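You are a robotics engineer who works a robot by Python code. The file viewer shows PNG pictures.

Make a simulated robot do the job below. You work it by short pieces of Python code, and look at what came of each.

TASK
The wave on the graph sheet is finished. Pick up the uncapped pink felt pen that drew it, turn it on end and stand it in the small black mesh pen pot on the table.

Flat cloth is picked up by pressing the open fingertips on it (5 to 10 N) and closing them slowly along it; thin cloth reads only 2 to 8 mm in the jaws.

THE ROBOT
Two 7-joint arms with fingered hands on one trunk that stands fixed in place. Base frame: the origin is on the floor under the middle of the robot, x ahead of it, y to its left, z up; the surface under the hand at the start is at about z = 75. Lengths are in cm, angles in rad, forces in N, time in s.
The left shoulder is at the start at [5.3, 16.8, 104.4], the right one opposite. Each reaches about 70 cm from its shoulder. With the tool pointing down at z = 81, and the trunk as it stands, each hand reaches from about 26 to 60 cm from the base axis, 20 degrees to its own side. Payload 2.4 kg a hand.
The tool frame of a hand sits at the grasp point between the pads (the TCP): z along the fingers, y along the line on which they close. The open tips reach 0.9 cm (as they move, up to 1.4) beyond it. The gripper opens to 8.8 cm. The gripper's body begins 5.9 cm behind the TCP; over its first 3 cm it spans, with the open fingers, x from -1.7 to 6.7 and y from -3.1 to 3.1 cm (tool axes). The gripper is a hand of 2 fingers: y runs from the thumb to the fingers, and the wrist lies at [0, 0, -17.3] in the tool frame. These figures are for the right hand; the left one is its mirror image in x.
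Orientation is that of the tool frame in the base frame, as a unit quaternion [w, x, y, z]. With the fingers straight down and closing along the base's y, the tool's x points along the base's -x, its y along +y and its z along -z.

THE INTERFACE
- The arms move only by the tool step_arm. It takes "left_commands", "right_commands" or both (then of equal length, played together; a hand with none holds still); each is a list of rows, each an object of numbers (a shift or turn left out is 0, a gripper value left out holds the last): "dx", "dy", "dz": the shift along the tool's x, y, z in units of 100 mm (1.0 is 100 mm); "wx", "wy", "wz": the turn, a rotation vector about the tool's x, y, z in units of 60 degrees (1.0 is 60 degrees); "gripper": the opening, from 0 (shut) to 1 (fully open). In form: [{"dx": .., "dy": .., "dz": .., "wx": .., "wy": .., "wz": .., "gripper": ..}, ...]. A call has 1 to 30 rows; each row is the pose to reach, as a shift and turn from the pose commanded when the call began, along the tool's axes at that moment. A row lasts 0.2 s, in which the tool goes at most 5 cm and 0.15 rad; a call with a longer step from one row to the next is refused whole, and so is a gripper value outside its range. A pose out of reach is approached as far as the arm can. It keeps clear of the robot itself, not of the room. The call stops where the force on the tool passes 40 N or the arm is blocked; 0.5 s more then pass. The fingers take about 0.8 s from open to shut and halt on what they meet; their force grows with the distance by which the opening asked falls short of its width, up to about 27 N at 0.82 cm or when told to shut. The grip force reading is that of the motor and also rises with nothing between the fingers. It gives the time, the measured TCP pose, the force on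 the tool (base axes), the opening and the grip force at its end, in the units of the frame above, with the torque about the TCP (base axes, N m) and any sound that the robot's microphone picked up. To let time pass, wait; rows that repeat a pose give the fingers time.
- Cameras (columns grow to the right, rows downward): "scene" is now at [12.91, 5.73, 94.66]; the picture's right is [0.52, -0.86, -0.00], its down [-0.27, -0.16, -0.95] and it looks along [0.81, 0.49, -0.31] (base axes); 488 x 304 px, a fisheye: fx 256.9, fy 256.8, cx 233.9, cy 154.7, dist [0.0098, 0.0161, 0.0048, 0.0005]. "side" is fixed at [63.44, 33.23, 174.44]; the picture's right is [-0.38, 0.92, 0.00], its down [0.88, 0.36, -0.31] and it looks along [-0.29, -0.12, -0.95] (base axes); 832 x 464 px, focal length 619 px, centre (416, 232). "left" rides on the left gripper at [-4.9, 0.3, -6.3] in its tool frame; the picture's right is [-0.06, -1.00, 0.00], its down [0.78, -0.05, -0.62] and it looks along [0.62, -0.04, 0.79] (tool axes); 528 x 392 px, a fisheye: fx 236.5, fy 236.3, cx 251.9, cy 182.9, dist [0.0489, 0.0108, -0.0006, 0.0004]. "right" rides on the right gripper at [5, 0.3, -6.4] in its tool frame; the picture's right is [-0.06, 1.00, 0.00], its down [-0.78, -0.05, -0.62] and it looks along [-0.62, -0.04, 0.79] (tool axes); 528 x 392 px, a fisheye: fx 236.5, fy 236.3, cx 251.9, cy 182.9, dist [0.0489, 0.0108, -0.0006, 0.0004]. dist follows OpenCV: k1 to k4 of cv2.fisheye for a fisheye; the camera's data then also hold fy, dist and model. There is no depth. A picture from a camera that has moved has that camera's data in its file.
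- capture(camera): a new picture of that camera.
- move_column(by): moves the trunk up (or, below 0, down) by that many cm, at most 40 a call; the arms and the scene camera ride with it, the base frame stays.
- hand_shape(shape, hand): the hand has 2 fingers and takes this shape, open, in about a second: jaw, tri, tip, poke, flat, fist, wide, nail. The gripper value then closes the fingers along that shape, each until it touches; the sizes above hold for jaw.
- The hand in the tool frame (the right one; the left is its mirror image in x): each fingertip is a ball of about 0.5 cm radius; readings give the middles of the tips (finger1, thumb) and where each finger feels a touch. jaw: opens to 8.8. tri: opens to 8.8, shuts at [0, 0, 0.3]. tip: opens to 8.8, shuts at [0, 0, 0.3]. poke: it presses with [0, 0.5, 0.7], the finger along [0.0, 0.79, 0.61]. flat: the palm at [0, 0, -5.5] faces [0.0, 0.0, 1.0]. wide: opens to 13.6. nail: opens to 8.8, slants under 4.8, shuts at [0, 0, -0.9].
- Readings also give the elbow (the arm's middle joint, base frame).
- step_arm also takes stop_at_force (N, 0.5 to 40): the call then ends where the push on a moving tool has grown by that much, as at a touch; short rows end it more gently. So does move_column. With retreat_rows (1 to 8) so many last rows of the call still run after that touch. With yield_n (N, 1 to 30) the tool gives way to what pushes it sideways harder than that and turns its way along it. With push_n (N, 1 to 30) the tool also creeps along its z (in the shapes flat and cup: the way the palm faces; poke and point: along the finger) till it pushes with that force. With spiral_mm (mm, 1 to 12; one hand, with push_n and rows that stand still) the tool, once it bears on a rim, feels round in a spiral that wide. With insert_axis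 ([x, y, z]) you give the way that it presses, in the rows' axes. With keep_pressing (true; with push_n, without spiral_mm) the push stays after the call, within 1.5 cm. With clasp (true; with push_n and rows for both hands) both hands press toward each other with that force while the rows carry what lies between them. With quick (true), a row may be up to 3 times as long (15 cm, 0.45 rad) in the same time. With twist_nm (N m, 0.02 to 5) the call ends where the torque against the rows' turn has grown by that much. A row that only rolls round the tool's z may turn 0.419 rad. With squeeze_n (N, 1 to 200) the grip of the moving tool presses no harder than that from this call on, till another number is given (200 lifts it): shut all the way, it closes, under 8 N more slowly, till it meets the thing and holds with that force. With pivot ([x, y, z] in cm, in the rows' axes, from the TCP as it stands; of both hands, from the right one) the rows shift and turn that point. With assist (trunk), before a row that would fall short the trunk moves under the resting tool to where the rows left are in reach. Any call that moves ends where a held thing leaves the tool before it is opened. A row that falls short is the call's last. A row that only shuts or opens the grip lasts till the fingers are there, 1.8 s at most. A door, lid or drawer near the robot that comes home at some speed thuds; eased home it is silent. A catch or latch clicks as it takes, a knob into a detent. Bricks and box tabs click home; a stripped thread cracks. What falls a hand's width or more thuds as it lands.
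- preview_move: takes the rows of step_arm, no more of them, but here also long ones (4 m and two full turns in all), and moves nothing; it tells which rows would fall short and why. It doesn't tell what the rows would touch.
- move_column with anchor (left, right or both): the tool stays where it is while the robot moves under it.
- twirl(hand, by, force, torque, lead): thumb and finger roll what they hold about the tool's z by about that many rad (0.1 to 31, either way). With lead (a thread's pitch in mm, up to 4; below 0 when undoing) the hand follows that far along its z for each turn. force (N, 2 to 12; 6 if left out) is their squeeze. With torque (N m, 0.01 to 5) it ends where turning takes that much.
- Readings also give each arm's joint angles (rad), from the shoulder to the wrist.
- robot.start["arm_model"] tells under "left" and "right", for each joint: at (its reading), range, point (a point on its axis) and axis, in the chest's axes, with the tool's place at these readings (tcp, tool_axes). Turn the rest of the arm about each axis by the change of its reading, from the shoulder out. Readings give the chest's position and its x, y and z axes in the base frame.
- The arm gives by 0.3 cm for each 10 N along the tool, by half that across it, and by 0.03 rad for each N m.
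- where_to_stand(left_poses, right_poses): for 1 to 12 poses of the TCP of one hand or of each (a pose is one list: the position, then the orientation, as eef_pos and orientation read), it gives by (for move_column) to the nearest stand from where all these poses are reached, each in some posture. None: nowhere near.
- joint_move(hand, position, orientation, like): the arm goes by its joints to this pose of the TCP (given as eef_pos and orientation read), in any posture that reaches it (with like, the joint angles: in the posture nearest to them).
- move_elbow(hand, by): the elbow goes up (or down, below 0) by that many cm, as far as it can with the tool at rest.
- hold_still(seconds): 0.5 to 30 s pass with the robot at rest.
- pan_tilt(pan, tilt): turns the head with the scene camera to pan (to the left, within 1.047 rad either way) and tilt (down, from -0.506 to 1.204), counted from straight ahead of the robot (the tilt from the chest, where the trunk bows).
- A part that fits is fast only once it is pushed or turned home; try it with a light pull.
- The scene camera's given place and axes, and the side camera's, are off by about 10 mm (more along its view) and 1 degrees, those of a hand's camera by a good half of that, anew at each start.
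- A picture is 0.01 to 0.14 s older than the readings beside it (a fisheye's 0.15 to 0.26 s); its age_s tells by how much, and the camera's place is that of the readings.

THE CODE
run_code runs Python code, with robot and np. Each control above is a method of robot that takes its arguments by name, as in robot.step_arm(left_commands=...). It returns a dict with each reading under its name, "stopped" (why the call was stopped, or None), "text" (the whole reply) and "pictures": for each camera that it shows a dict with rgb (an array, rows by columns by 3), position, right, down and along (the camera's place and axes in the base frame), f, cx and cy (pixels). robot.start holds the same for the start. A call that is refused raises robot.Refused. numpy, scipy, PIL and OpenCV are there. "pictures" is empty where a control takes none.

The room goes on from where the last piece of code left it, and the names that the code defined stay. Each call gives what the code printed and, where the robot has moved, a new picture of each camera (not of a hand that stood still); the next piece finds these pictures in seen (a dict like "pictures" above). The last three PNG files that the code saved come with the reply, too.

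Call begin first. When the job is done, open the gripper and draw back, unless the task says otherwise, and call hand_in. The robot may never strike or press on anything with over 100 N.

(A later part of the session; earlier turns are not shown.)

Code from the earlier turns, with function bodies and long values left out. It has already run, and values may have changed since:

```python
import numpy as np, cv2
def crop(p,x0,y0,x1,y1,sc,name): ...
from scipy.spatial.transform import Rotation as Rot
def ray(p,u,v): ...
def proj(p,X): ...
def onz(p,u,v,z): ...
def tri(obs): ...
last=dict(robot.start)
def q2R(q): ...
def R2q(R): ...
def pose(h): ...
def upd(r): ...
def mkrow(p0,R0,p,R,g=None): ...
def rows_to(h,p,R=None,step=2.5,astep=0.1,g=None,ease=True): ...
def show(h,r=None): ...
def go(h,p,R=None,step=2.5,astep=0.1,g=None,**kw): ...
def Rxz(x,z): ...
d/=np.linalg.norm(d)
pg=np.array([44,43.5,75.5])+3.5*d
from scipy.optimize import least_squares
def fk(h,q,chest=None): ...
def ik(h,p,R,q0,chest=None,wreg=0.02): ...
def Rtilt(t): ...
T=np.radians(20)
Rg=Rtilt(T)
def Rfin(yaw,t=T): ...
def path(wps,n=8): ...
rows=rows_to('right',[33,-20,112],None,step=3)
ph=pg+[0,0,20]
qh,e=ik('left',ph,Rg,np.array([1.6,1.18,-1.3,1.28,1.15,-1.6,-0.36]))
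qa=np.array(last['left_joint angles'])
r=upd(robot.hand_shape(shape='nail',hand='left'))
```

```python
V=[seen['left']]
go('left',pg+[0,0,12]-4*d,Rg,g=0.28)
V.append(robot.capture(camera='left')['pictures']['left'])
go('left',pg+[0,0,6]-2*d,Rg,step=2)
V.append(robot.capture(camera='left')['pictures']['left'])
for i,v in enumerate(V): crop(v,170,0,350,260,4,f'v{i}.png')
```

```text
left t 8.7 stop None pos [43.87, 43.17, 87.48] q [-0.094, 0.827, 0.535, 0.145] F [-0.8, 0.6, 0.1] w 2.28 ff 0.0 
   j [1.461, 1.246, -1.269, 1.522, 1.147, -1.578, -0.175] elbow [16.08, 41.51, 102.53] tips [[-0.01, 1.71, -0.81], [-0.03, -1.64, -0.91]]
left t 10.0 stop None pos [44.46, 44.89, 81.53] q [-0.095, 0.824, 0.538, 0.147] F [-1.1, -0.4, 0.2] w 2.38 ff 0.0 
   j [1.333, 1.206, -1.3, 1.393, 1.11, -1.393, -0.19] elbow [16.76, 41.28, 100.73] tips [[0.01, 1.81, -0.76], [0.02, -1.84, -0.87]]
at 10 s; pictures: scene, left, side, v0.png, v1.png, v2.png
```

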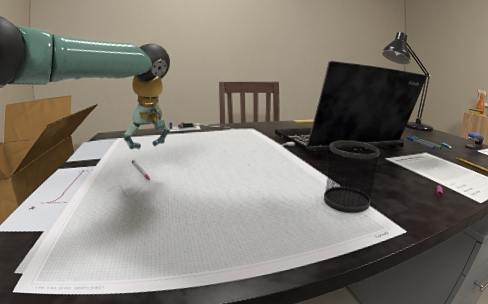

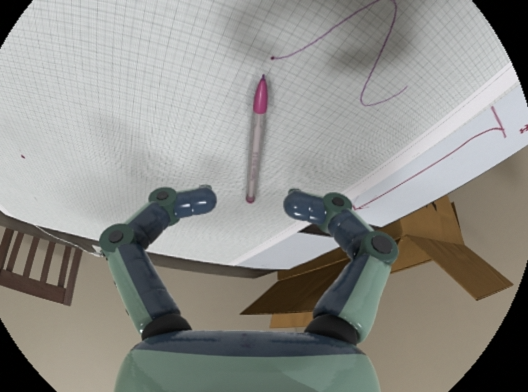

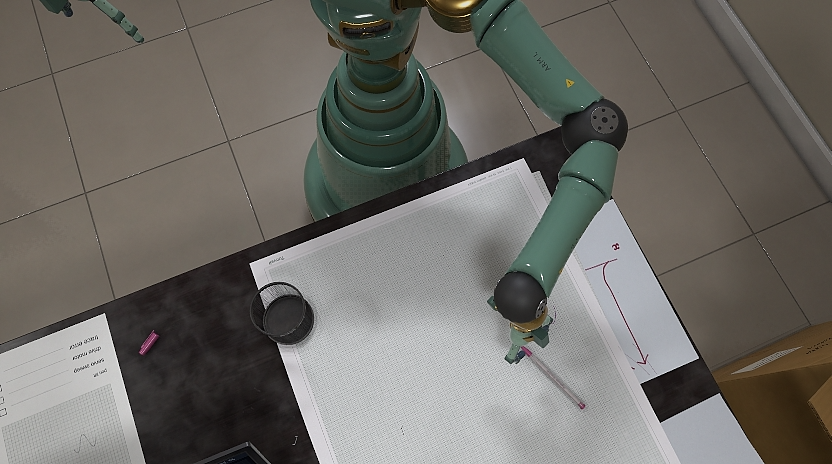

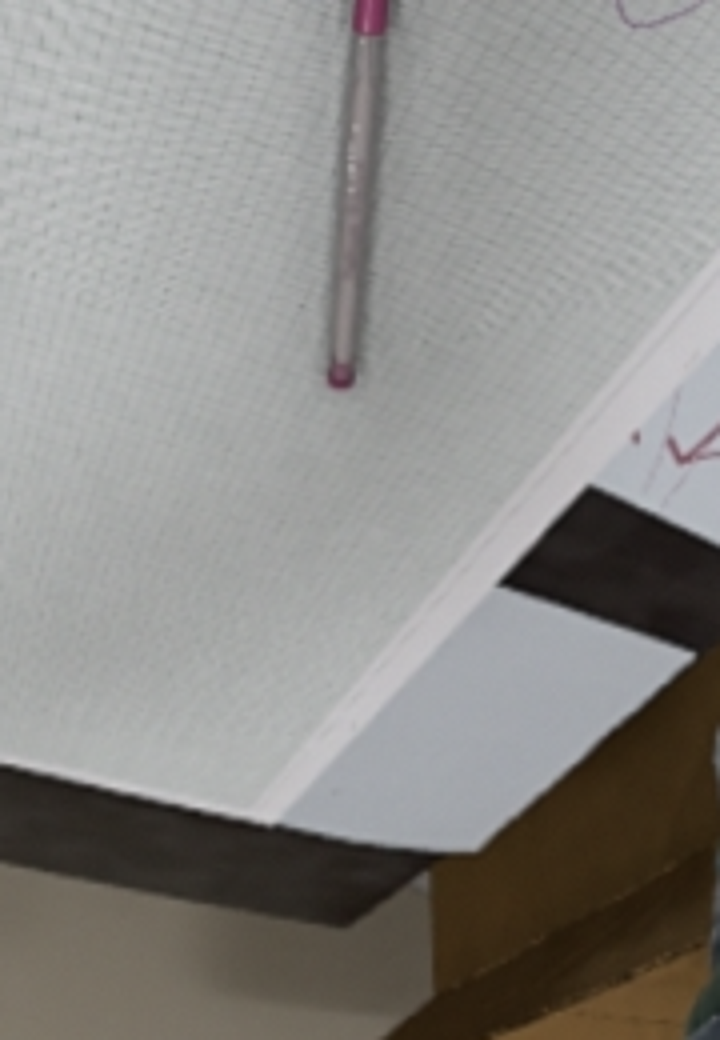

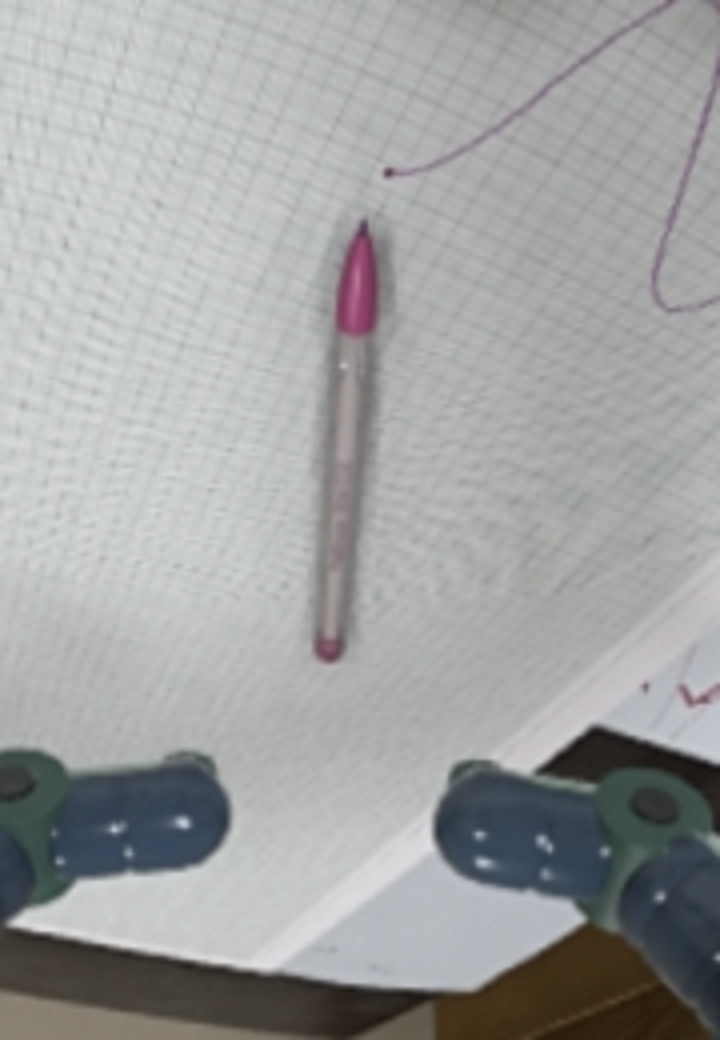

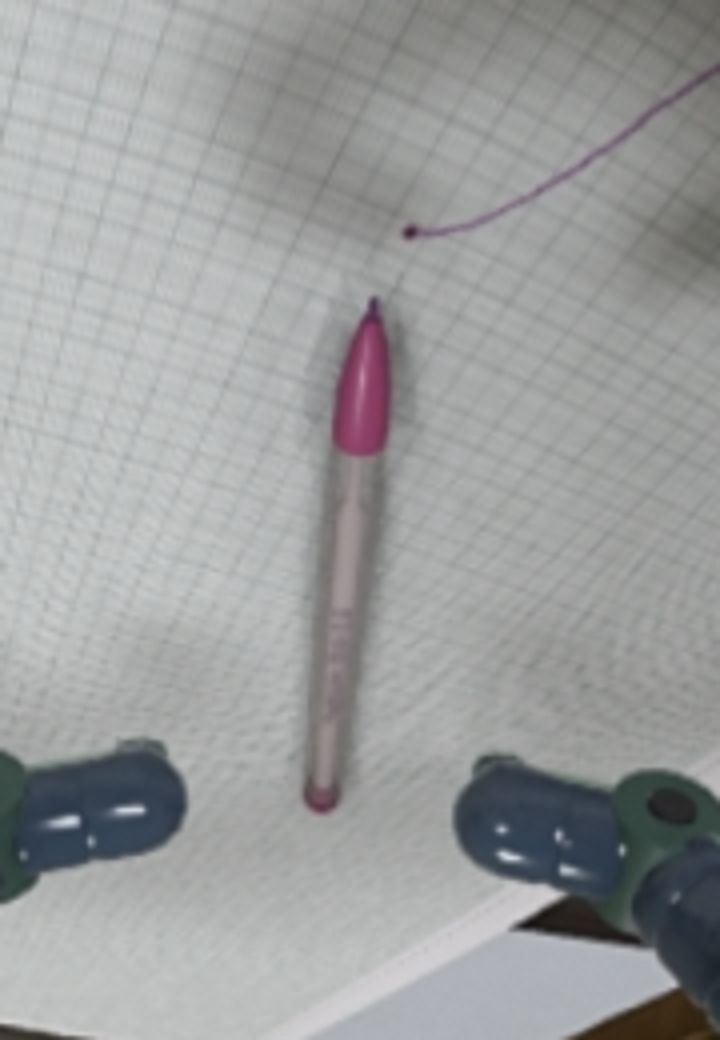

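```python
def c(i,u,v): return (V[i],170+(u+.5)/4-.5,(v+.5)/4-.5)
print('dot',tri([c(1,389,173),c(2,410,232)]))
print('tip',tri([c(1,364,219),c(2,374,297)]))
print('cone base',tri([c(0,370,30),c(1,356,330),c(2,359,448)]))
print('end',tri([c(0,341,378),c(1,329,651),c(2,321,799)]))
for z in (75.3,75.6):
  for i,(a,b,e) in {1:((364,219),(356,330),(329,651)),2:((374,297),(359,448),(321,799))}.items():
    print(z,i,[onz(*c(i,*x),z) for x in (a,b,e)])
print('width',np.linalg.norm(onz(*c(2,334,445),75.5)-onz(*c(2,387,448),75.5)))
p,R=pose('left')
for t in last['left_fingertips']: print((proj(V[2],p+R@np.array(t))-[170,0])*4)
```

```text
dot (array([43.428, 44.789, 74.347]), [0.01, 0.01])
tip (array([44.173, 45.5  , 74.52 ]), [0.02, 0.02])
cone base (array([45.07 , 47.407, 75.308]), [0.07, 0.04, 0.05])
end (array([49.524, 57.598, 75.207]), [0.06, 0.04, 0.06])
75.3 1 [array([44.061, 45.115, 75.3  ]), array([45.062, 47.461, 75.3  ]), array([49.491, 57.541, 75.3  ])]
75.3 2 [array([44.007, 45.034, 75.3  ]), array([45.021, 47.398, 75.3  ]), array([49.391, 57.409, 75.3  ])]
75.6 1 [array([44.011, 44.968, 75.6  ]), array([44.994, 47.272, 75.6  ]), array([49.343, 57.17 , 75.6  ])]
75.6 2 [array([43.951, 44.854, 75.6  ]), array([44.935, 47.15 , 75.6  ]), array([49.18 , 56.875, 75.6  ])]
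width 0.752573166283675
[ 88.722 760.815]
[554.905 793.115]
at 10 s; pictures: none, as the robot has not moved
```

```python
tipP=np.array([44.03,45.1,75.25]); endP=np.array([49.45,57.5,75.25])
d=(endP-tipP)/np.linalg.norm(endP-tipP); Rg=Rtilt(T)
gp=tipP+3.6*d
tcp_g=gp+0.85*Rg[:,2]
print(gp,tcp_g)
go('left',tcp_g+[0,0,2.2],Rg,step=1.0,g=0.24)
V.append(robot.capture(camera='left')['pictures']['left'])
crop(V[-1],170,40,350,280,4,'v.png')
```

```text
[45.472 48.399 75.25 ] [45.588 48.665 74.451]
left t 11.8 stop None pos [45.55, 48.66, 76.65] q [-0.094, 0.824, 0.539, 0.146] F [-0.7, 0.5, 0.0] w 2.08 ff 0.1 
   j [1.253, 1.108, -1.307, 1.096, 1.122, -1.216, -0.344] elbow [18.79, 39.73, 98.5] tips [[0.06, 1.56, -0.89], [0.03, -1.56, -0.9]]
at 12 s; pictures: scene, left, side, v.png
```

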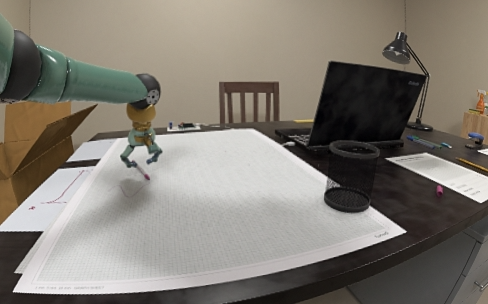

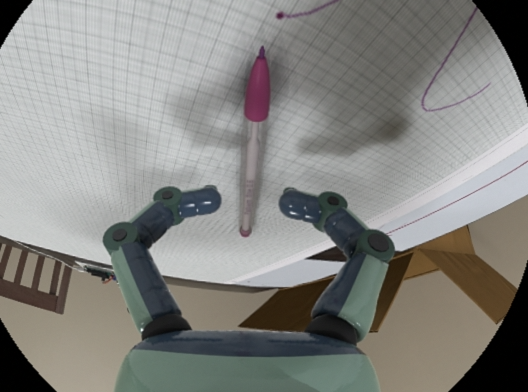

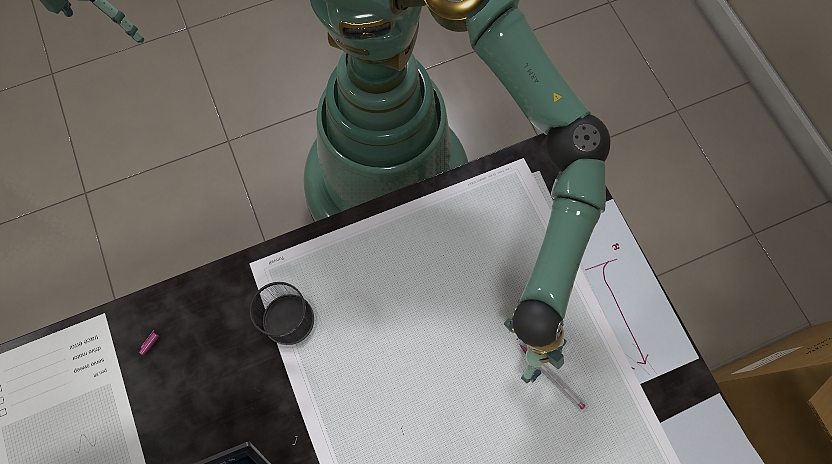

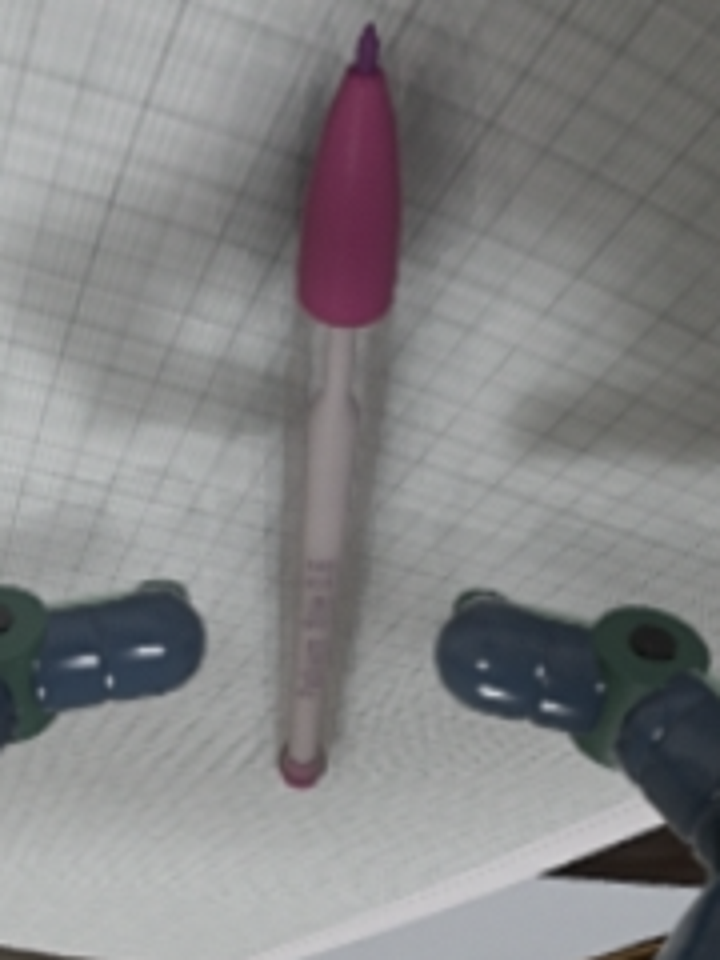

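```python
c3=lambda u,v:(V[3],170+(u+.5)/4-.5,40+(v+.5)/4-.5)
print('tip',tri([c(1,364,219),c(2,374,297),c3(370,24)]))
print('end',tri([c(0,341,378),c(1,329,651),c(2,321,799),c3(302,767)]))
print('dot',tri([c(1,389,173),c(2,410,232),(V[3],280,15.5)]))
print(robot.hold_still(seconds=0.6)['left_contact_force'])
r=go('left',tcp_g+[0,0,-0.6],Rg,step=0.15,stop_at_force=3)
print(r['text'])
```

```text
tip (array([43.852, 44.658, 76.01 ]), [0.13, 0.05, 0.12])
end (array([49.601, 57.902, 74.9  ]), [0.13, 0.1, 0.11, 0.17])
dot (array([43.255, 44.216, 75.536]), [0.05, 0.06, 0.06])
[0.5, -0.6, 0.0]
left t 16.0 stop stopped in row 16 (left hand): the force on the tool changed by as much as was asked; the commanded pose now lies on the row's line, as far along as the tool got pos [45.67, 48.63, 74.85] q [-0.094, 0.824, 0.539, 0.146] F [0.2, -1.2, 0.6] w 2.08 ff 0.0 
   j [1.218, 1.072, -1.307, 1.038, 1.117, -1.173, -0.349] elbow [19.28, 39.19, 98.03] tips [[0.02, 1.68, -0.94], [0.03, -1.56, -0.9]]
time: 16.0
left_eef_pos: [45.67, 48.63, 74.85]
left_orientation: [-0.094, 0.824, 0.539, 0.146]
left_contact_force: [0.2, -1.2, 0.6]
left_moment: [0.0, 0.0, 0.02]
left_gripper_width: 2.08
left_finger_force: 0.0
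left_shape: nail
left_fingertips: [[0.02, 1.68, -0.94], [0.03, -1.56, -0.9]]
left_joint angles: [1.218, 1.072, -1.307, 1.038, 1.117, -1.173, -0.349]
left_elbow: [19.28, 39.19, 98.03]
right_eef_pos: [33.01, -20.15, 111.88]
right_orientation: [-0.001, -0.001, 1.0, -0.002]
right_contact_force: [0.7, -0.6, -0.6]
right_moment: [-0.02, 0.03, 0.0]
right_gripper_width: 8.79
right_finger_force: 0.1
right_shape: jaw
right_fingertips: [[-0.07, 4.9, 0.41], [-0.01, -5.0, 0.33]]
right_joint angles: [2.555, 0.927, -1.723, 1.773, 2.201, -1.979, -0.634]
right_elbow: [17.42, -36.88, 117.84]
left joints allow a turn about the tool's z of: [2.618, -3.491]
trunk travel left (down, up): [-27.4, 57.5]
chest position: [3.57, -0.06, 104.52]
chest axes: [[0.991, -0.0001, -0.1337], [0.0, 1.0, -0.0005], [0.1337, 0.0005, 0.991]]
head pan, tilt: [0.543, 0.316]
stopped in row 16 (left hand): the force on the tool changed by as much as was asked; the commanded pose now lies on the row's line, as far along as the tool got
at 16 s; pictures: scene, left, side
```

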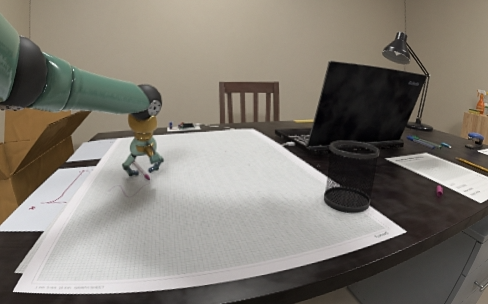

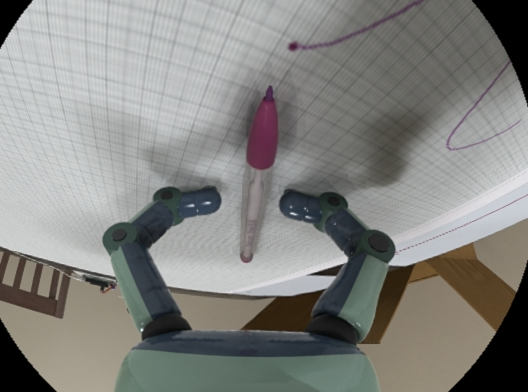

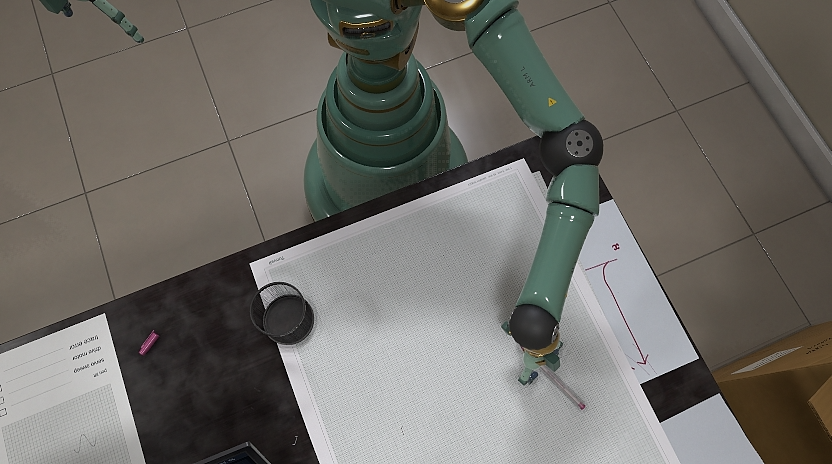

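```python
r=upd(robot.step_arm(left_commands=[dict(dy=-0.01)]*3,push_n=3)); show('left')
r=upd(robot.step_arm(left_commands=[dict(gripper=0.0)]*6,push_n=3,squeeze_n=6)); show('left'); print(r['text'])
crop(robot.capture(camera='left')['pictures']['left'],150,60,350,280,4,'v.png')
```

```text
left t 16.9 stop None pos [45.59, 48.66, 74.7] q [-0.094, 0.824, 0.539, 0.147] F [0.7, 0.3, 2.8] w 2.16 ff 0.0 
   j [1.216, 1.075, -1.306, 1.045, 1.117, -1.171, -0.347] elbow [18.95, 39.19, 97.93] tips [[0.02, 1.68, -0.94], [0.03, -1.56, -0.9]]
left t 18.6 stop None pos [45.64, 48.67, 74.82] q [-0.095, 0.824, 0.539, 0.145] F [-0.1, -0.4, 1.4] w 0.54 ff 4.9 
   j [1.216, 1.075, -1.306, 1.042, 1.119, -1.171, -0.351] elbow [18.95, 39.19, 97.93] tips [[0.0, 0.75, -0.87], [-0.05, -0.84, -0.86]]
time: 18.6
left_eef_pos: [45.64, 48.67, 74.82]
left_orientation: [-0.095, 0.824, 0.539, 0.145]
left_contact_force: [-0.1, -0.4, 1.4]
left_mean force: [0.21, -0.32, 2.9]
left_moment: [-0.04, -0.01, -0.02]
left_gripper_width: 0.54
left_finger_force: 4.9
left_shape: nail
left_fingertips: [[0.0, 0.75, -0.87], [-0.05, -0.84, -0.86]]
left_touch: [[-0.08, 0.46, -0.68], [-0.16, -0.49, -0.77]]
left_joint angles: [1.216, 1.075, -1.306, 1.042, 1.119, -1.171, -0.351]
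left_elbow: [18.95, 39.19, 97.93]
right_eef_pos: [32.99, -20.16, 111.89]
right_orientation: [-0.001, -0.001, 1.0, -0.001]
right_contact_force: [-0.1, 0.0, -0.4]
right_mean force: [-0.23, -0.02, 0.12]
right_moment: [-0.04, 0.02, 0.01]
right_gripper_width: 8.79
right_finger_force: 0.1
right_shape: jaw
right_fingertips: [[-0.07, 4.9, 0.41], [-0.01, -5.0, 0.33]]
right_joint angles: [2.555, 0.927, -1.723, 1.773, 2.201, -1.979, -0.634]
right_elbow: [17.42, -36.88, 117.84]
left joints allow a turn about the tool's z of: [2.618, -3.491]
trunk travel left (down, up): [-27.4, 57.5]
chest position: [3.57, -0.07, 104.52]
chest axes: [[0.991, 0.0, -0.1337], [-0.0001, 1.0, -0.0004], [0.1337, 0.0004, 0.991]]
head pan, tilt: [0.543, 0.316]
at 19 s; pictures: scene, left, side, v.png
```

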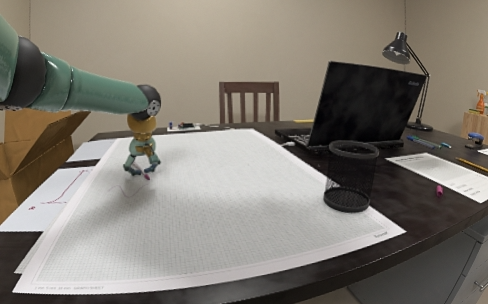

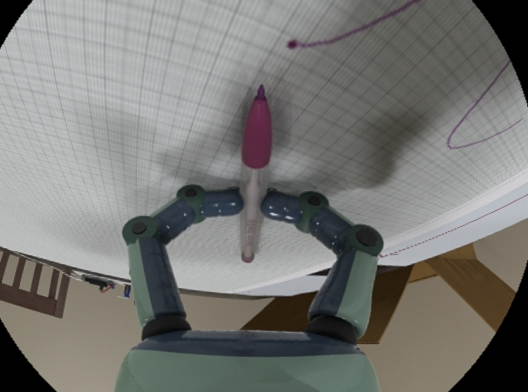

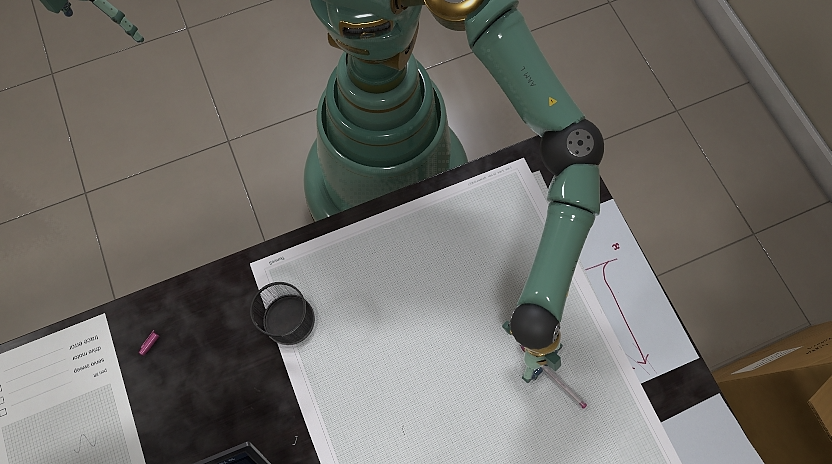

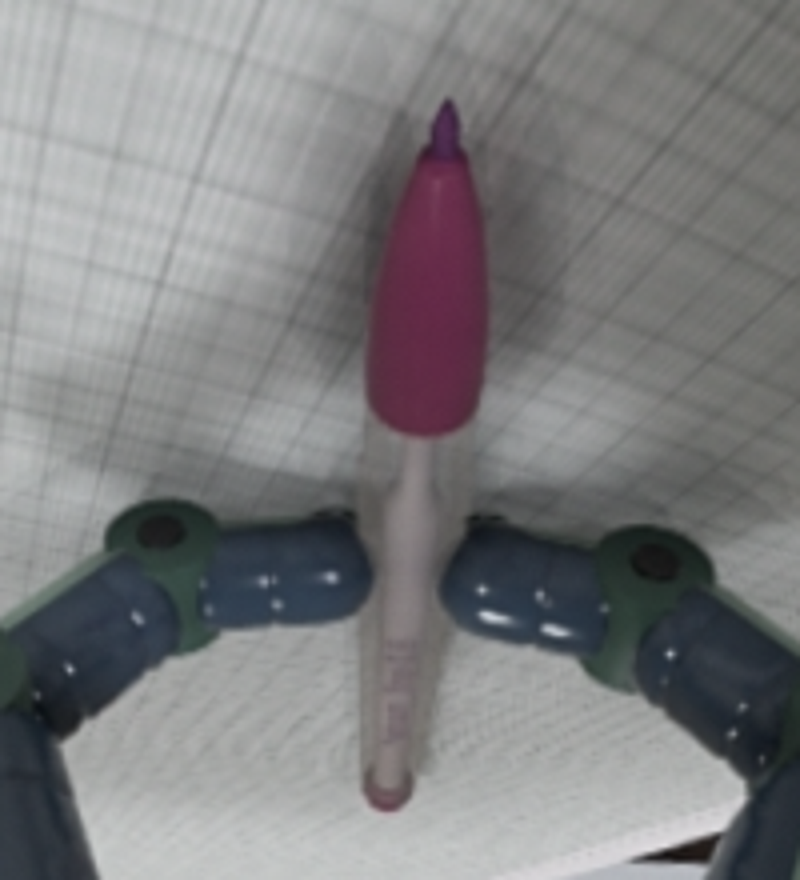

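```python
p,R=pose('left'); p_grasp,R_grasp=p.copy(),R.copy()
r=go('left',p+[0,0,2.0],None,step=0.5); print(r.get('left_touch'))
crop(robot.capture(camera='left')['pictures']['left'],150,60,350,280,4,'v.png')
crop(robot.capture(camera='scene')['pictures']['scene'],100,110,200,210,8,'s.png')
```

```text
left t 19.8 stop None pos [45.66, 48.68, 76.75] q [-0.095, 0.824, 0.539, 0.145] F [0.5, 0.6, -0.1] w 0.47 ff 6.0 
   j [1.248, 1.103, -1.292, 1.086, 1.117, -1.222, -0.353] elbow [18.48, 39.73, 98.41] tips [[0.05, 0.71, -0.79], [-0.05, -0.84, -0.86]]
[[0.05, 0.34, -0.67], [0.08, -0.49, -0.57]]
at 20 s; pictures: scene, left, side, v.png, s.png
```

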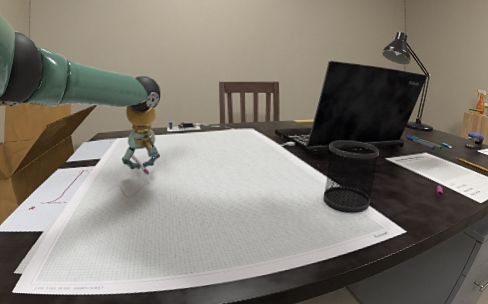

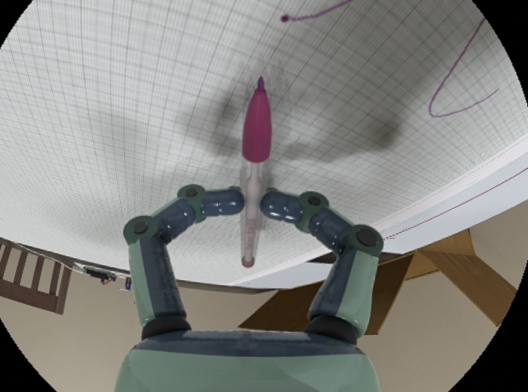

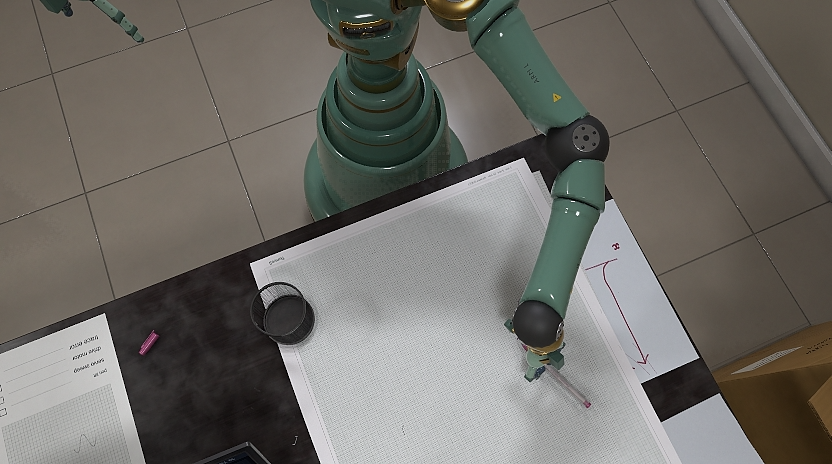

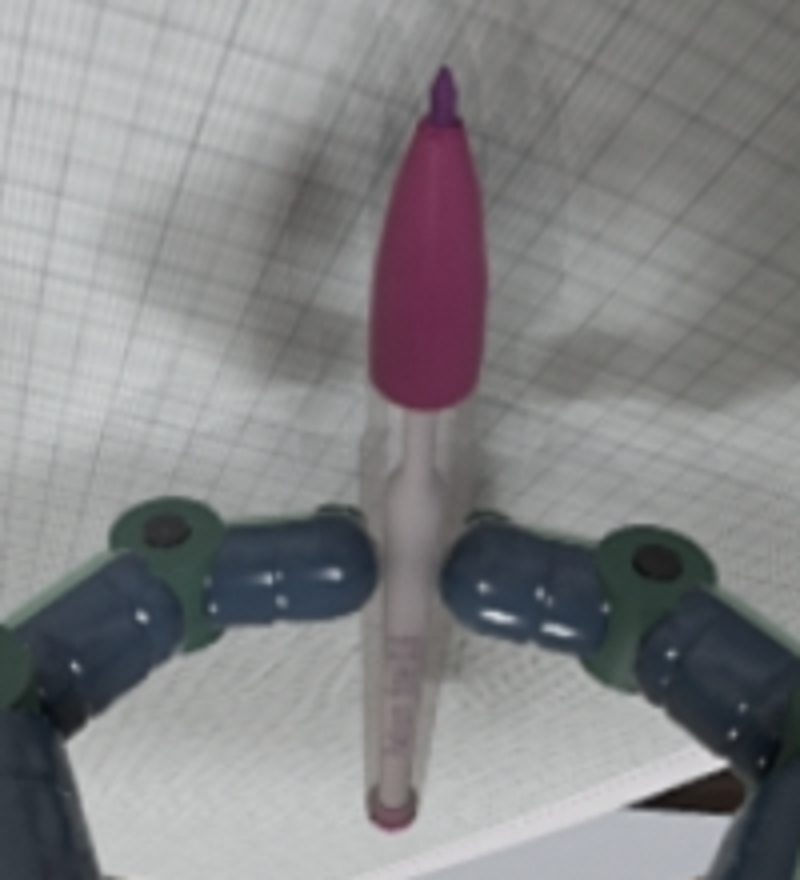

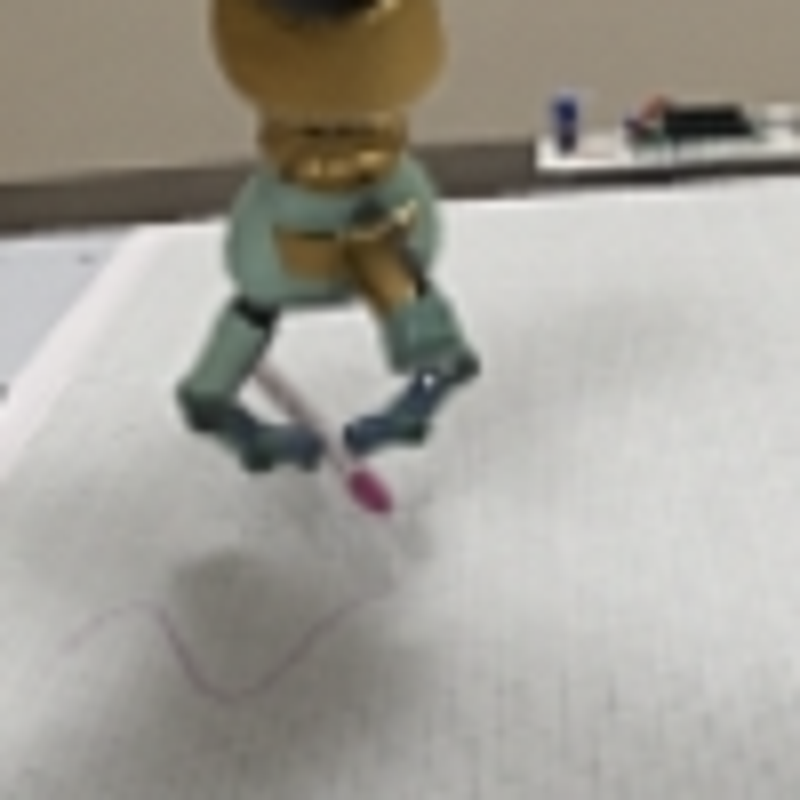

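```python
p,R=pose('left')
r=go('left',p+[0,-1,12],None,step=0.9); print(r.get('left_touch'))
crop(robot.capture(camera='left')['pictures']['left'],150,60,350,280,4,'v.png')
pm=np.array([51,30,98.]); Rm=Rfin(5)
rows=rows_to('left',pm,Rm,step=1.5,astep=0.07); print(len(rows))
print(robot.preview_move(left_commands=rows[:30])['text'])
q=np.array(last['left_joint angles'])
for p_,R_ in path([pose('left'),(pm,Rm)],8):
    q,e=ik('left',p_,R_,q); print(q.round(2),round(e,2),fk('left',q)[2][3].round(0),'pen end',(p_+R_@(np.array([0.94,0,0.34])*10+[0,0,-0.8])).round(1))
```

```text
left t 23.0 stop None pos [45.74, 47.58, 88.75] q [-0.095, 0.825, 0.538, 0.146] F [-0.1, -0.1, 1.1] w 0.45 ff 3.0 
   j [1.47, 1.171, -1.189, 1.251, 1.105, -1.569, -0.38] elbow [17.64, 40.44, 102.34] tips [[0.05, 0.71, -0.79], [-0.05, -0.84, -0.86]]
[[0.07, 0.34, -0.55], [-0.02, -0.39, -0.59]]
35
every row is in reach
left fingertips at the last pose, as now bent (base frame): [[49.6, 33.3, 97.1], [49.3, 31.8, 96.9]]
[ 1.46  1.17 -1.12  1.24  1.23 -1.54 -0.17] 0.0 [ 18.  41. 102.] pen end [48.5 54.9 89.4]
[ 1.42  1.21 -1.06  1.31  1.35 -1.46  0.1 ] 0.0 [ 17.  41. 102.] pen end [47.4 52.7 88.9]
[ 1.37  1.27 -1.01  1.42  1.44 -1.33  0.38] 0.0 [ 15.  42. 102.] pen end [46.7 49.9 88.3]
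[ 1.32  1.33 -0.99  1.55  1.48 -1.15  0.69] 0.0 [ 14.  42. 103.] pen end [46.4 46.5 87.7]
[ 1.27  1.39 -0.98  1.69  1.43 -0.95  1.07] 0.0 [ 12.  43. 103.] pen end [46.5 42.6 87.3]
[ 1.21  1.41 -0.97  1.83  1.22 -0.8   1.54] 0.0 [ 12.  43. 103.] pen end [47.2 38.5 87.2]
[ 1.13  1.39 -0.92  1.95  0.85 -0.77  2.12] 0.0 [ 12.  43. 102.] pen end [48.5 34.2 87.5]
[ 1.05  1.29 -0.83  2.04  0.5  -0.91  2.61] 0.0 [ 14.  42. 100.] pen end [50.2 29.9 88.3]
at 23 s; pictures: scene, left, side, v.png
```

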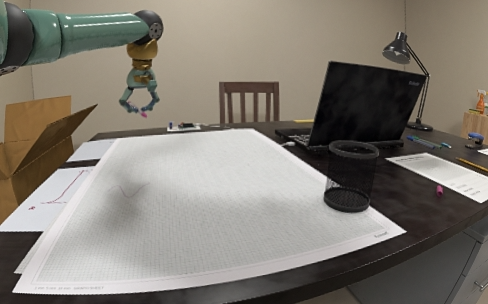

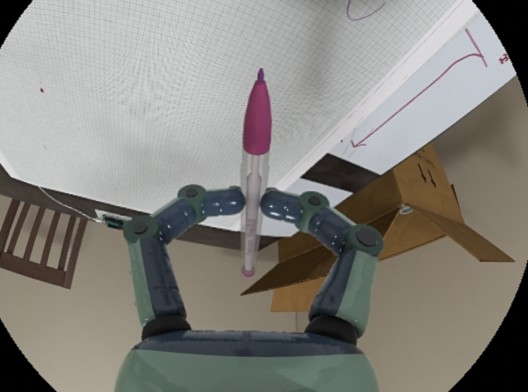

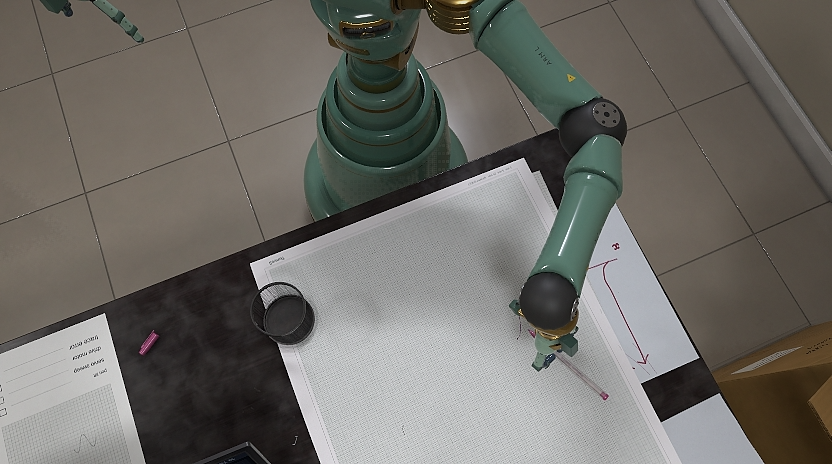

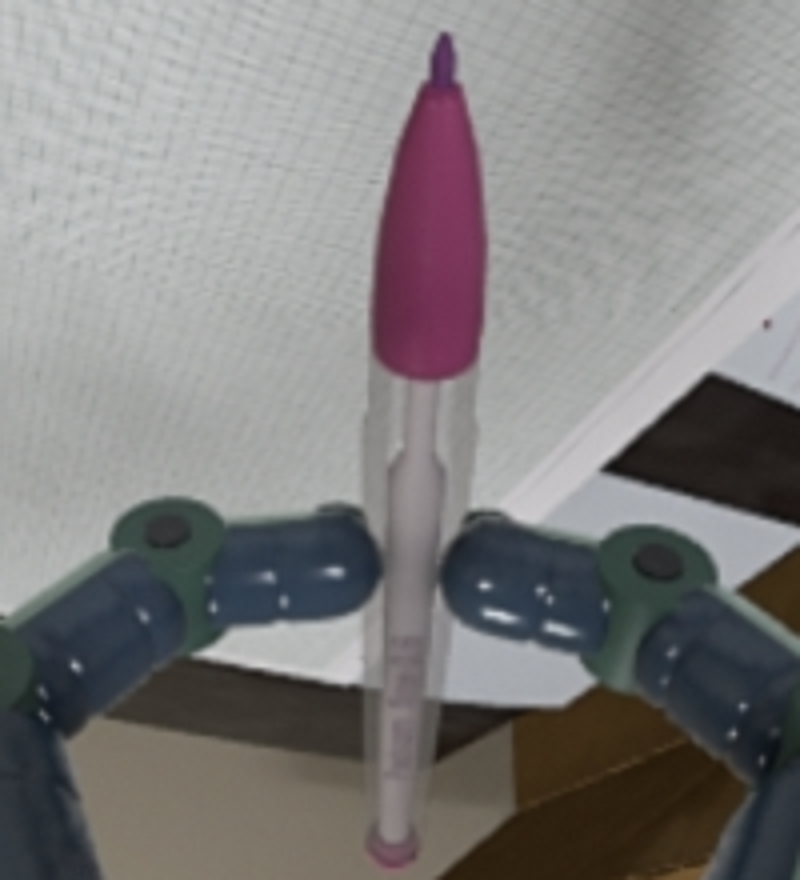

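```python
def pen_px(pic):
    a=pic['rgb'].astype(int); m=((a[...,0]-a[...,1])>28)&((a[...,2]-a[...,1])>8)
    m[:,:225]=0; m[:,290:]=0
    n,lab,st,ce=cv2.connectedComponentsWithStats(m.astype(np.uint8))
    return [(st[i,:5].tolist(),ce[i].round(2).tolist()) for i in range(1,n) if st[i,4]>8]
print(pen_px(seen['left']))
for k in range(3):
    r=upd(robot.hold_still(seconds=0.5)); 
    pic=robot.capture(camera='left')['pictures']['left']
    print(r['time'],r['left_gripper_width'],r['left_finger_force'],r.get('left_touch'),r['left_fingertips'],pen_px(pic))
crop(pic,150,60,350,290,4,'v.png')
```

```text
[([243, 70, 29, 86, 1723], [257.79, 119.65]), ([245, 272, 6, 5, 24], [247.12, 274.04])]
23.5 0.45 3.2 [[0.09, 0.29, -0.58], [-0.05, -0.47, -0.56]] [[0.05, 0.71, -0.79], [-0.05, -0.84, -0.86]] [([243, 70, 29, 86, 1739], [257.73, 119.63]), ([245, 272, 7, 5, 28], [247.54, 273.93])]
24.0 0.45 2.8 [[0.05, 0.23, -0.58], [-0.06, -0.48, -0.62]] [[0.05, 0.71, -0.79], [-0.05, -0.84, -0.86]] [([244, 70, 28, 85, 1701], [257.81, 119.57]), ([245, 273, 6, 4, 17], [247.41, 274.65])]
24.5 0.45 3.3 [[0.08, 0.23, -0.57], [0.05, -0.54, -0.61]] [[0.05, 0.71, -0.79], [-0.05, -0.84, -0.86]] [([243, 70, 29, 86, 1721], [257.79, 119.58]), ([245, 273, 6, 4, 20], [247.5, 274.5])]
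at 25 s; pictures: scene, side, v.png
```

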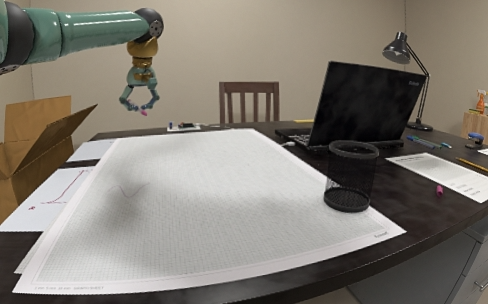

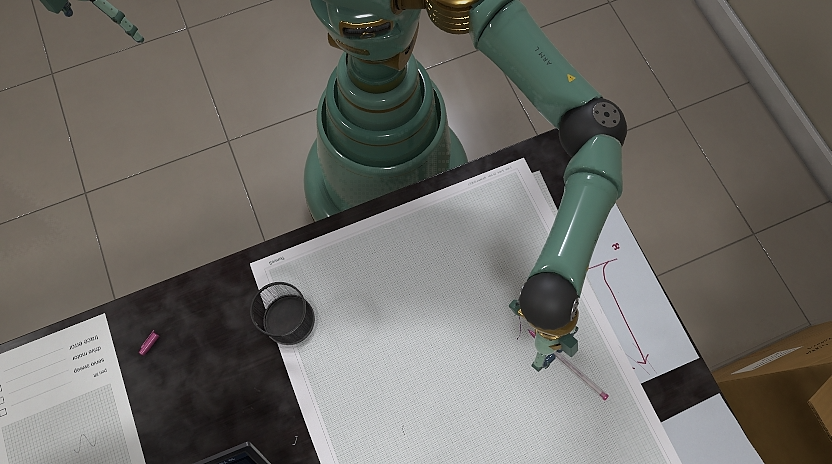

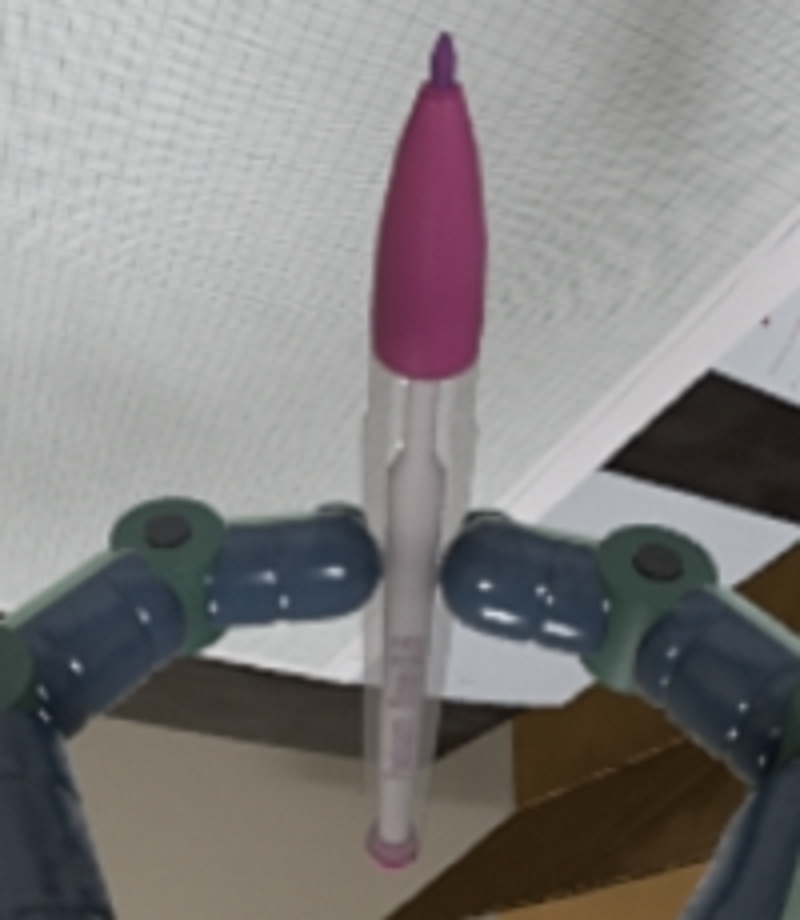

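```python
p,R=pose('left')
S=seen['side']; SC=seen['scene']
print('end tri',R.T@(tri([(pic,248,271.5),(S,604.5,396.5)])[0]-p))
def toolray(pc,u,v):
    o,dd=ray(pc,u,v); return R.T@(o-p),R.T@dd
def solve_pen(pc,nib,end,zc=-0.5):
    (o,a),(_,b)=toolray(pc,*nib),toolray(pc,*end)
    def f(s):
        A=o+a*s[0];B=o+b*s[1]; t=-A[0]/(B[0]-A[0]); M=A+(B-A)*t
        return [np.linalg.norm(A-B)-13.4,M[2]-zc]
    s=least_squares(f,[5,15]).x; A=o+a*s[0];B=o+b*s[1]
    return A,B,np.degrees(np.arctan2(B[2]-A[2],B[0]-A[0]))
for zc in (-0.3,-0.5,-0.8): print('now',zc,solve_pen(pic,(261,68),(248,271.5),zc),'\n  at grasp',solve_pen(pic,(261.7,84),(247,257.5),zc))
def Ryp(yaw,pitch):
    # yaw: heading of tool -x at pitch 0 (= heading of the fingers when pitched up); pitch 0 = fingers down, 90 = level
    a=np.radians(yaw);t=np.radians(pitch);h=np.array([np.cos(a),np.sin(a),0]);dn=np.array([0,0,-1.])
    return Rxz(-h*np.cos(t)+dn*np.sin(t),dn*np.cos(t)+h*np.sin(t))
yaw0=np.degrees(np.arctan2(d[1],d[0]))-180
print(np.abs(Ryp(yaw0,-20)-R).max())
def turnpath(s):
    return p+(np.array([50,28,97.])-p)*s, Ryp(yaw0+(-10-yaw0)*s,-20+95*s)
q=np.array(last['left_joint angles'])
for s_ in np.linspace(0,1,11):
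    p_,R_=turnpath(s_); q,e=ik('left',p_,R_,q); print(q.round(2),round(e,2),fk('left',q)[2][3].round(0),'pen end',(p_+R_@(np.array([0.98,0,0.17])*10+[0,0,-0.5])).round(1))
```

```text
end tri [7.668 0.197 1.164]
now -0.3 (array([-3.993,  0.03 , -1.247]), array([ 9.041, -0.295,  1.845]), np.float64(13.344842225260148)) 
  at grasp (array([-3.739,  0.009, -1.635]), array([ 8.88 , -0.206,  2.87 ]), np.float64(19.644598069271456))
now -0.5 (array([-4.046,  0.043, -1.533]), array([ 8.933, -0.291,  1.781]), np.float64(14.324477309073139)) 
  at grasp (array([-3.814,  0.025, -1.929]), array([ 8.733, -0.201,  2.772]), np.float64(20.536576809108517))
now -0.8 (array([-4.127,  0.063, -1.968]), array([ 8.762, -0.284,  1.68 ]), np.float64(15.805687143283444)) 
  at grasp (array([-3.928,  0.05 , -2.379]), array([ 8.503, -0.193,  2.618]), np.float64(21.89600713524483))
0.0004954326317242463
[ 1.47  1.15 -1.19  1.21  1.1  -1.56 -0.4 ] 0.0 [ 19.  40. 102.] pen end [49.6 56.4 91. ]
[ 1.53  1.04 -1.16  1.03  1.18 -1.7  -0.31] 0.0 [ 21.  39. 103.] pen end [48.4 55.2 90.2]
[ 1.56  0.97 -1.11  0.88  1.27 -1.78 -0.19] 0.0 [ 23.  37. 103.] pen end [47.1 53.5 89.4]
[ 1.57  0.94 -1.05  0.8   1.37 -1.82 -0.03] 0.0 [ 23.  37. 103.] pen end [45.8 51.1 88.6]
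[ 1.52  0.97 -0.96  0.85  1.5  -1.79  0.19] 0.0 [ 22.  38. 103.] pen end [44.7 48.3 87.9]
[ 1.43  1.04 -0.88  1.01  1.65 -1.68  0.44] 0.0 [ 21.  39. 102.] pen end [44.  45.  87.3]
[ 1.29  1.15 -0.81  1.22  1.78 -1.46  0.68] 0.0 [ 18.  40. 101.] pen end [43.9 41.4 86.8]
[ 1.16  1.27 -0.78  1.45  1.86 -1.15  0.91] 0.0 [ 15.  42. 101.] pen end [44.3 37.7 86.6]
[ 1.06  1.37 -0.79  1.68  1.8  -0.79  1.17] 0.0 [ 12.  43. 102.] pen end [45.3 34.2 86.6]
[ 0.96  1.42 -0.8   1.88  1.37 -0.5   1.7 ] 0.0 [ 11.  43. 102.] pen end [46.8 31.  86.8]
[ 0.58  1.27 -0.39  2.04  0.63 -0.6   2.32] 0.0 [11. 42. 97.] pen end [48.6 28.2 87.2]
at 25 s; pictures: none, as the robot has not moved
```

```python
pA=p.copy()
def turnpath(s):
    return pA+(np.array([50,28,97.])-pA)*s+np.sin(np.pi*s)*np.array([-3,-2,0]), Ryp(yaw0+(-15-yaw0)*s,-20+96*s)
def sm(t): return 0.5-0.5*np.cos(np.pi*t)
for a,b in ((0,0.5),(0.5,1.0)):
    p0,R0=pose('left')
    rows=[mkrow(p0,R0,*turnpath(a+(b-a)*sm(i/22))) for i in range(1,23)]
    pv=robot.preview_move(left_commands=rows)['text']; print(pv)
    if 'every row is in reach' not in pv: break
    r=upd(robot.step_arm(left_commands=rows)); show('left'); 
    pic=robot.capture(camera='left')['pictures']['left']; print(r.get('left_touch'),pen_px(pic))
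    if r['stopped'] or r['left_gripper_width']<0.3: break
```

```text
every row is in reach
left fingertips at the last pose, as now bent (base frame): [[45.2, 36.5, 93.5], [43.8, 35.9, 93.6]]
left t 29.3 stop None pos [44.73, 35.89, 92.83] q [0.202, 0.517, 0.822, -0.128] F [-1.1, -0.8, 0.3] w 0.41 ff 2.9 
   j [1.342, 1.206, -0.911, 1.312, 1.785, -1.606, 0.546] elbow [16.85, 41.23, 102.05] tips [[0.01, 0.58, -0.81], [-0.05, -0.84, -0.86]]
[[0.04, 0.3, -0.59], [0.06, -0.49, -0.71]] [([243, 66, 29, 86, 1740], [257.57, 115.86]), ([244, 275, 10, 6, 44], [248.5, 277.0])]
every row is in reach
left fingertips at the last pose, as now bent (base frame): [[49.4, 28.8, 97.2], [49.0, 27.3, 97.2]]
left t 31.8 stop stopped in row 11 (left hand): the held thing left the tool; the commanded pose is now the measured one pos [46.26, 32.37, 94.38] q [0.363, 0.354, 0.848, -0.155] F [-0.8, -0.1, -0.1] w 0.01 ff 3.7 
   j [1.138, 1.367, -0.831, 1.59, 1.96, -1.103, 0.878] elbow [12.77, 42.92, 102.37] tips [[0.05, 0.4, -0.84], [-0.02, -0.46, -0.76]]
None [([255, 137, 9, 15, 84], [259.55, 144.49]), ([225, 231, 5, 8, 34], [227.21, 234.82])]
at 32 s; pictures: scene, left, side
```

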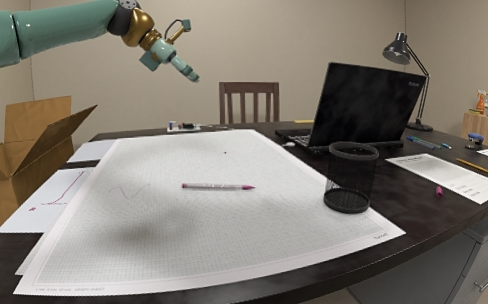

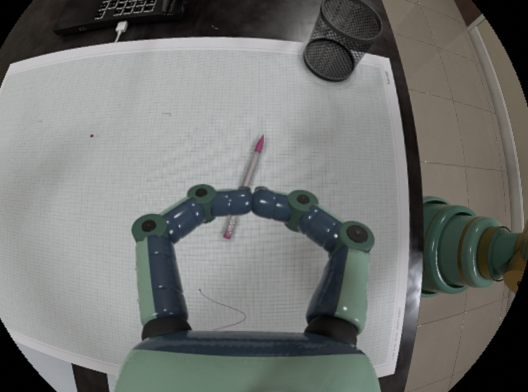

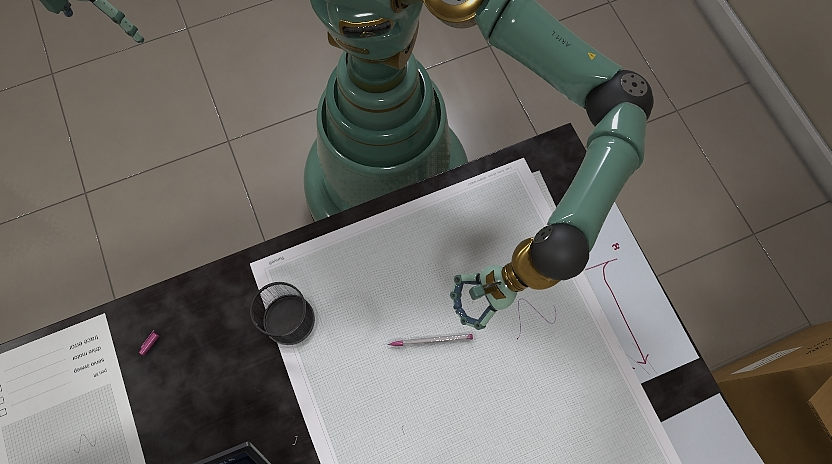

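```python
print(r['text'])
crop(seen['side'],370,290,570,390,5,'a.png')
crop(seen['left'],180,110,320,260,6,'b.png')
L=seen['left'];S=seen['side'];SC=seen['scene']
print('nib',tri([(L,262.5,135),(S,388,344),(SC,255,187.5)]),onz(L,262.5,135,75.4),onz(S,388,344,75.4))
print('end',tri([(L,226.5,238),(S,473,337),(SC,182,186)]),onz(L,226.5,238,75.4),onz(S,473,337,75.4))
print('pot base',onz(L,329,59,75.3))
```

```text
time: 31.8
left_eef_pos: [46.26, 32.37, 94.38]
left_orientation: [0.363, 0.354, 0.848, -0.155]
left_contact_force: [-0.8, -0.1, -0.1]
left_moment: [0.01, 0.01, 0.02]
left_gripper_width: 0.01
left_finger_force: 3.7
left_shape: nail
left_fingertips: [[0.05, 0.4, -0.84], [-0.02, -0.46, -0.76]]
left_joint angles: [1.138, 1.367, -0.831, 1.59, 1.96, -1.103, 0.878]
left_elbow: [12.77, 42.92, 102.37]
right_eef_pos: [33.01, -20.12, 111.88]
right_orientation: [-0.001, -0.001, 1.0, -0.002]
right_contact_force: [-0.1, 0.2, -0.5]
right_moment: [0.01, 0.03, 0.01]
right_gripper_width: 8.79
right_finger_force: 0.1
right_shape: jaw
right_fingertips: [[-0.07, 4.9, 0.41], [-0.01, -5.0, 0.33]]
right_joint angles: [2.55, 0.93, -1.724, 1.78, 2.197, -1.972, -0.632]
right_elbow: [17.68, -36.84, 118.26]
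left joints allow a turn about the tool's z of: [3.84, -2.094]
trunk travel left (down, up): [-27.7, 57.3]
chest position: [3.57, -0.03, 104.84]
chest axes: [[0.9912, -0.0001, -0.1322], [0.0, 1.0, -0.0007], [0.1322, 0.0007, 0.9912]]
head pan, tilt: [0.543, 0.316]
heard: thud
stopped in row 11 (left hand): the held thing left the tool; the commanded pose is now the measured one
nib (array([51.75 , 24.167, 74.111]), [0.44, 0.66, 0.34]) [51.092 24.794 75.4  ] [52.348 23.814 75.4  ]
end (array([45.317, 36.278, 74.111]), [0.37, 0.68, 0.36]) [44.986 36.213 75.4  ] [46.139 35.895 75.4  ]
pot base [53.408  8.996 75.3  ]
at 32 s; pictures: a.png, b.png
```

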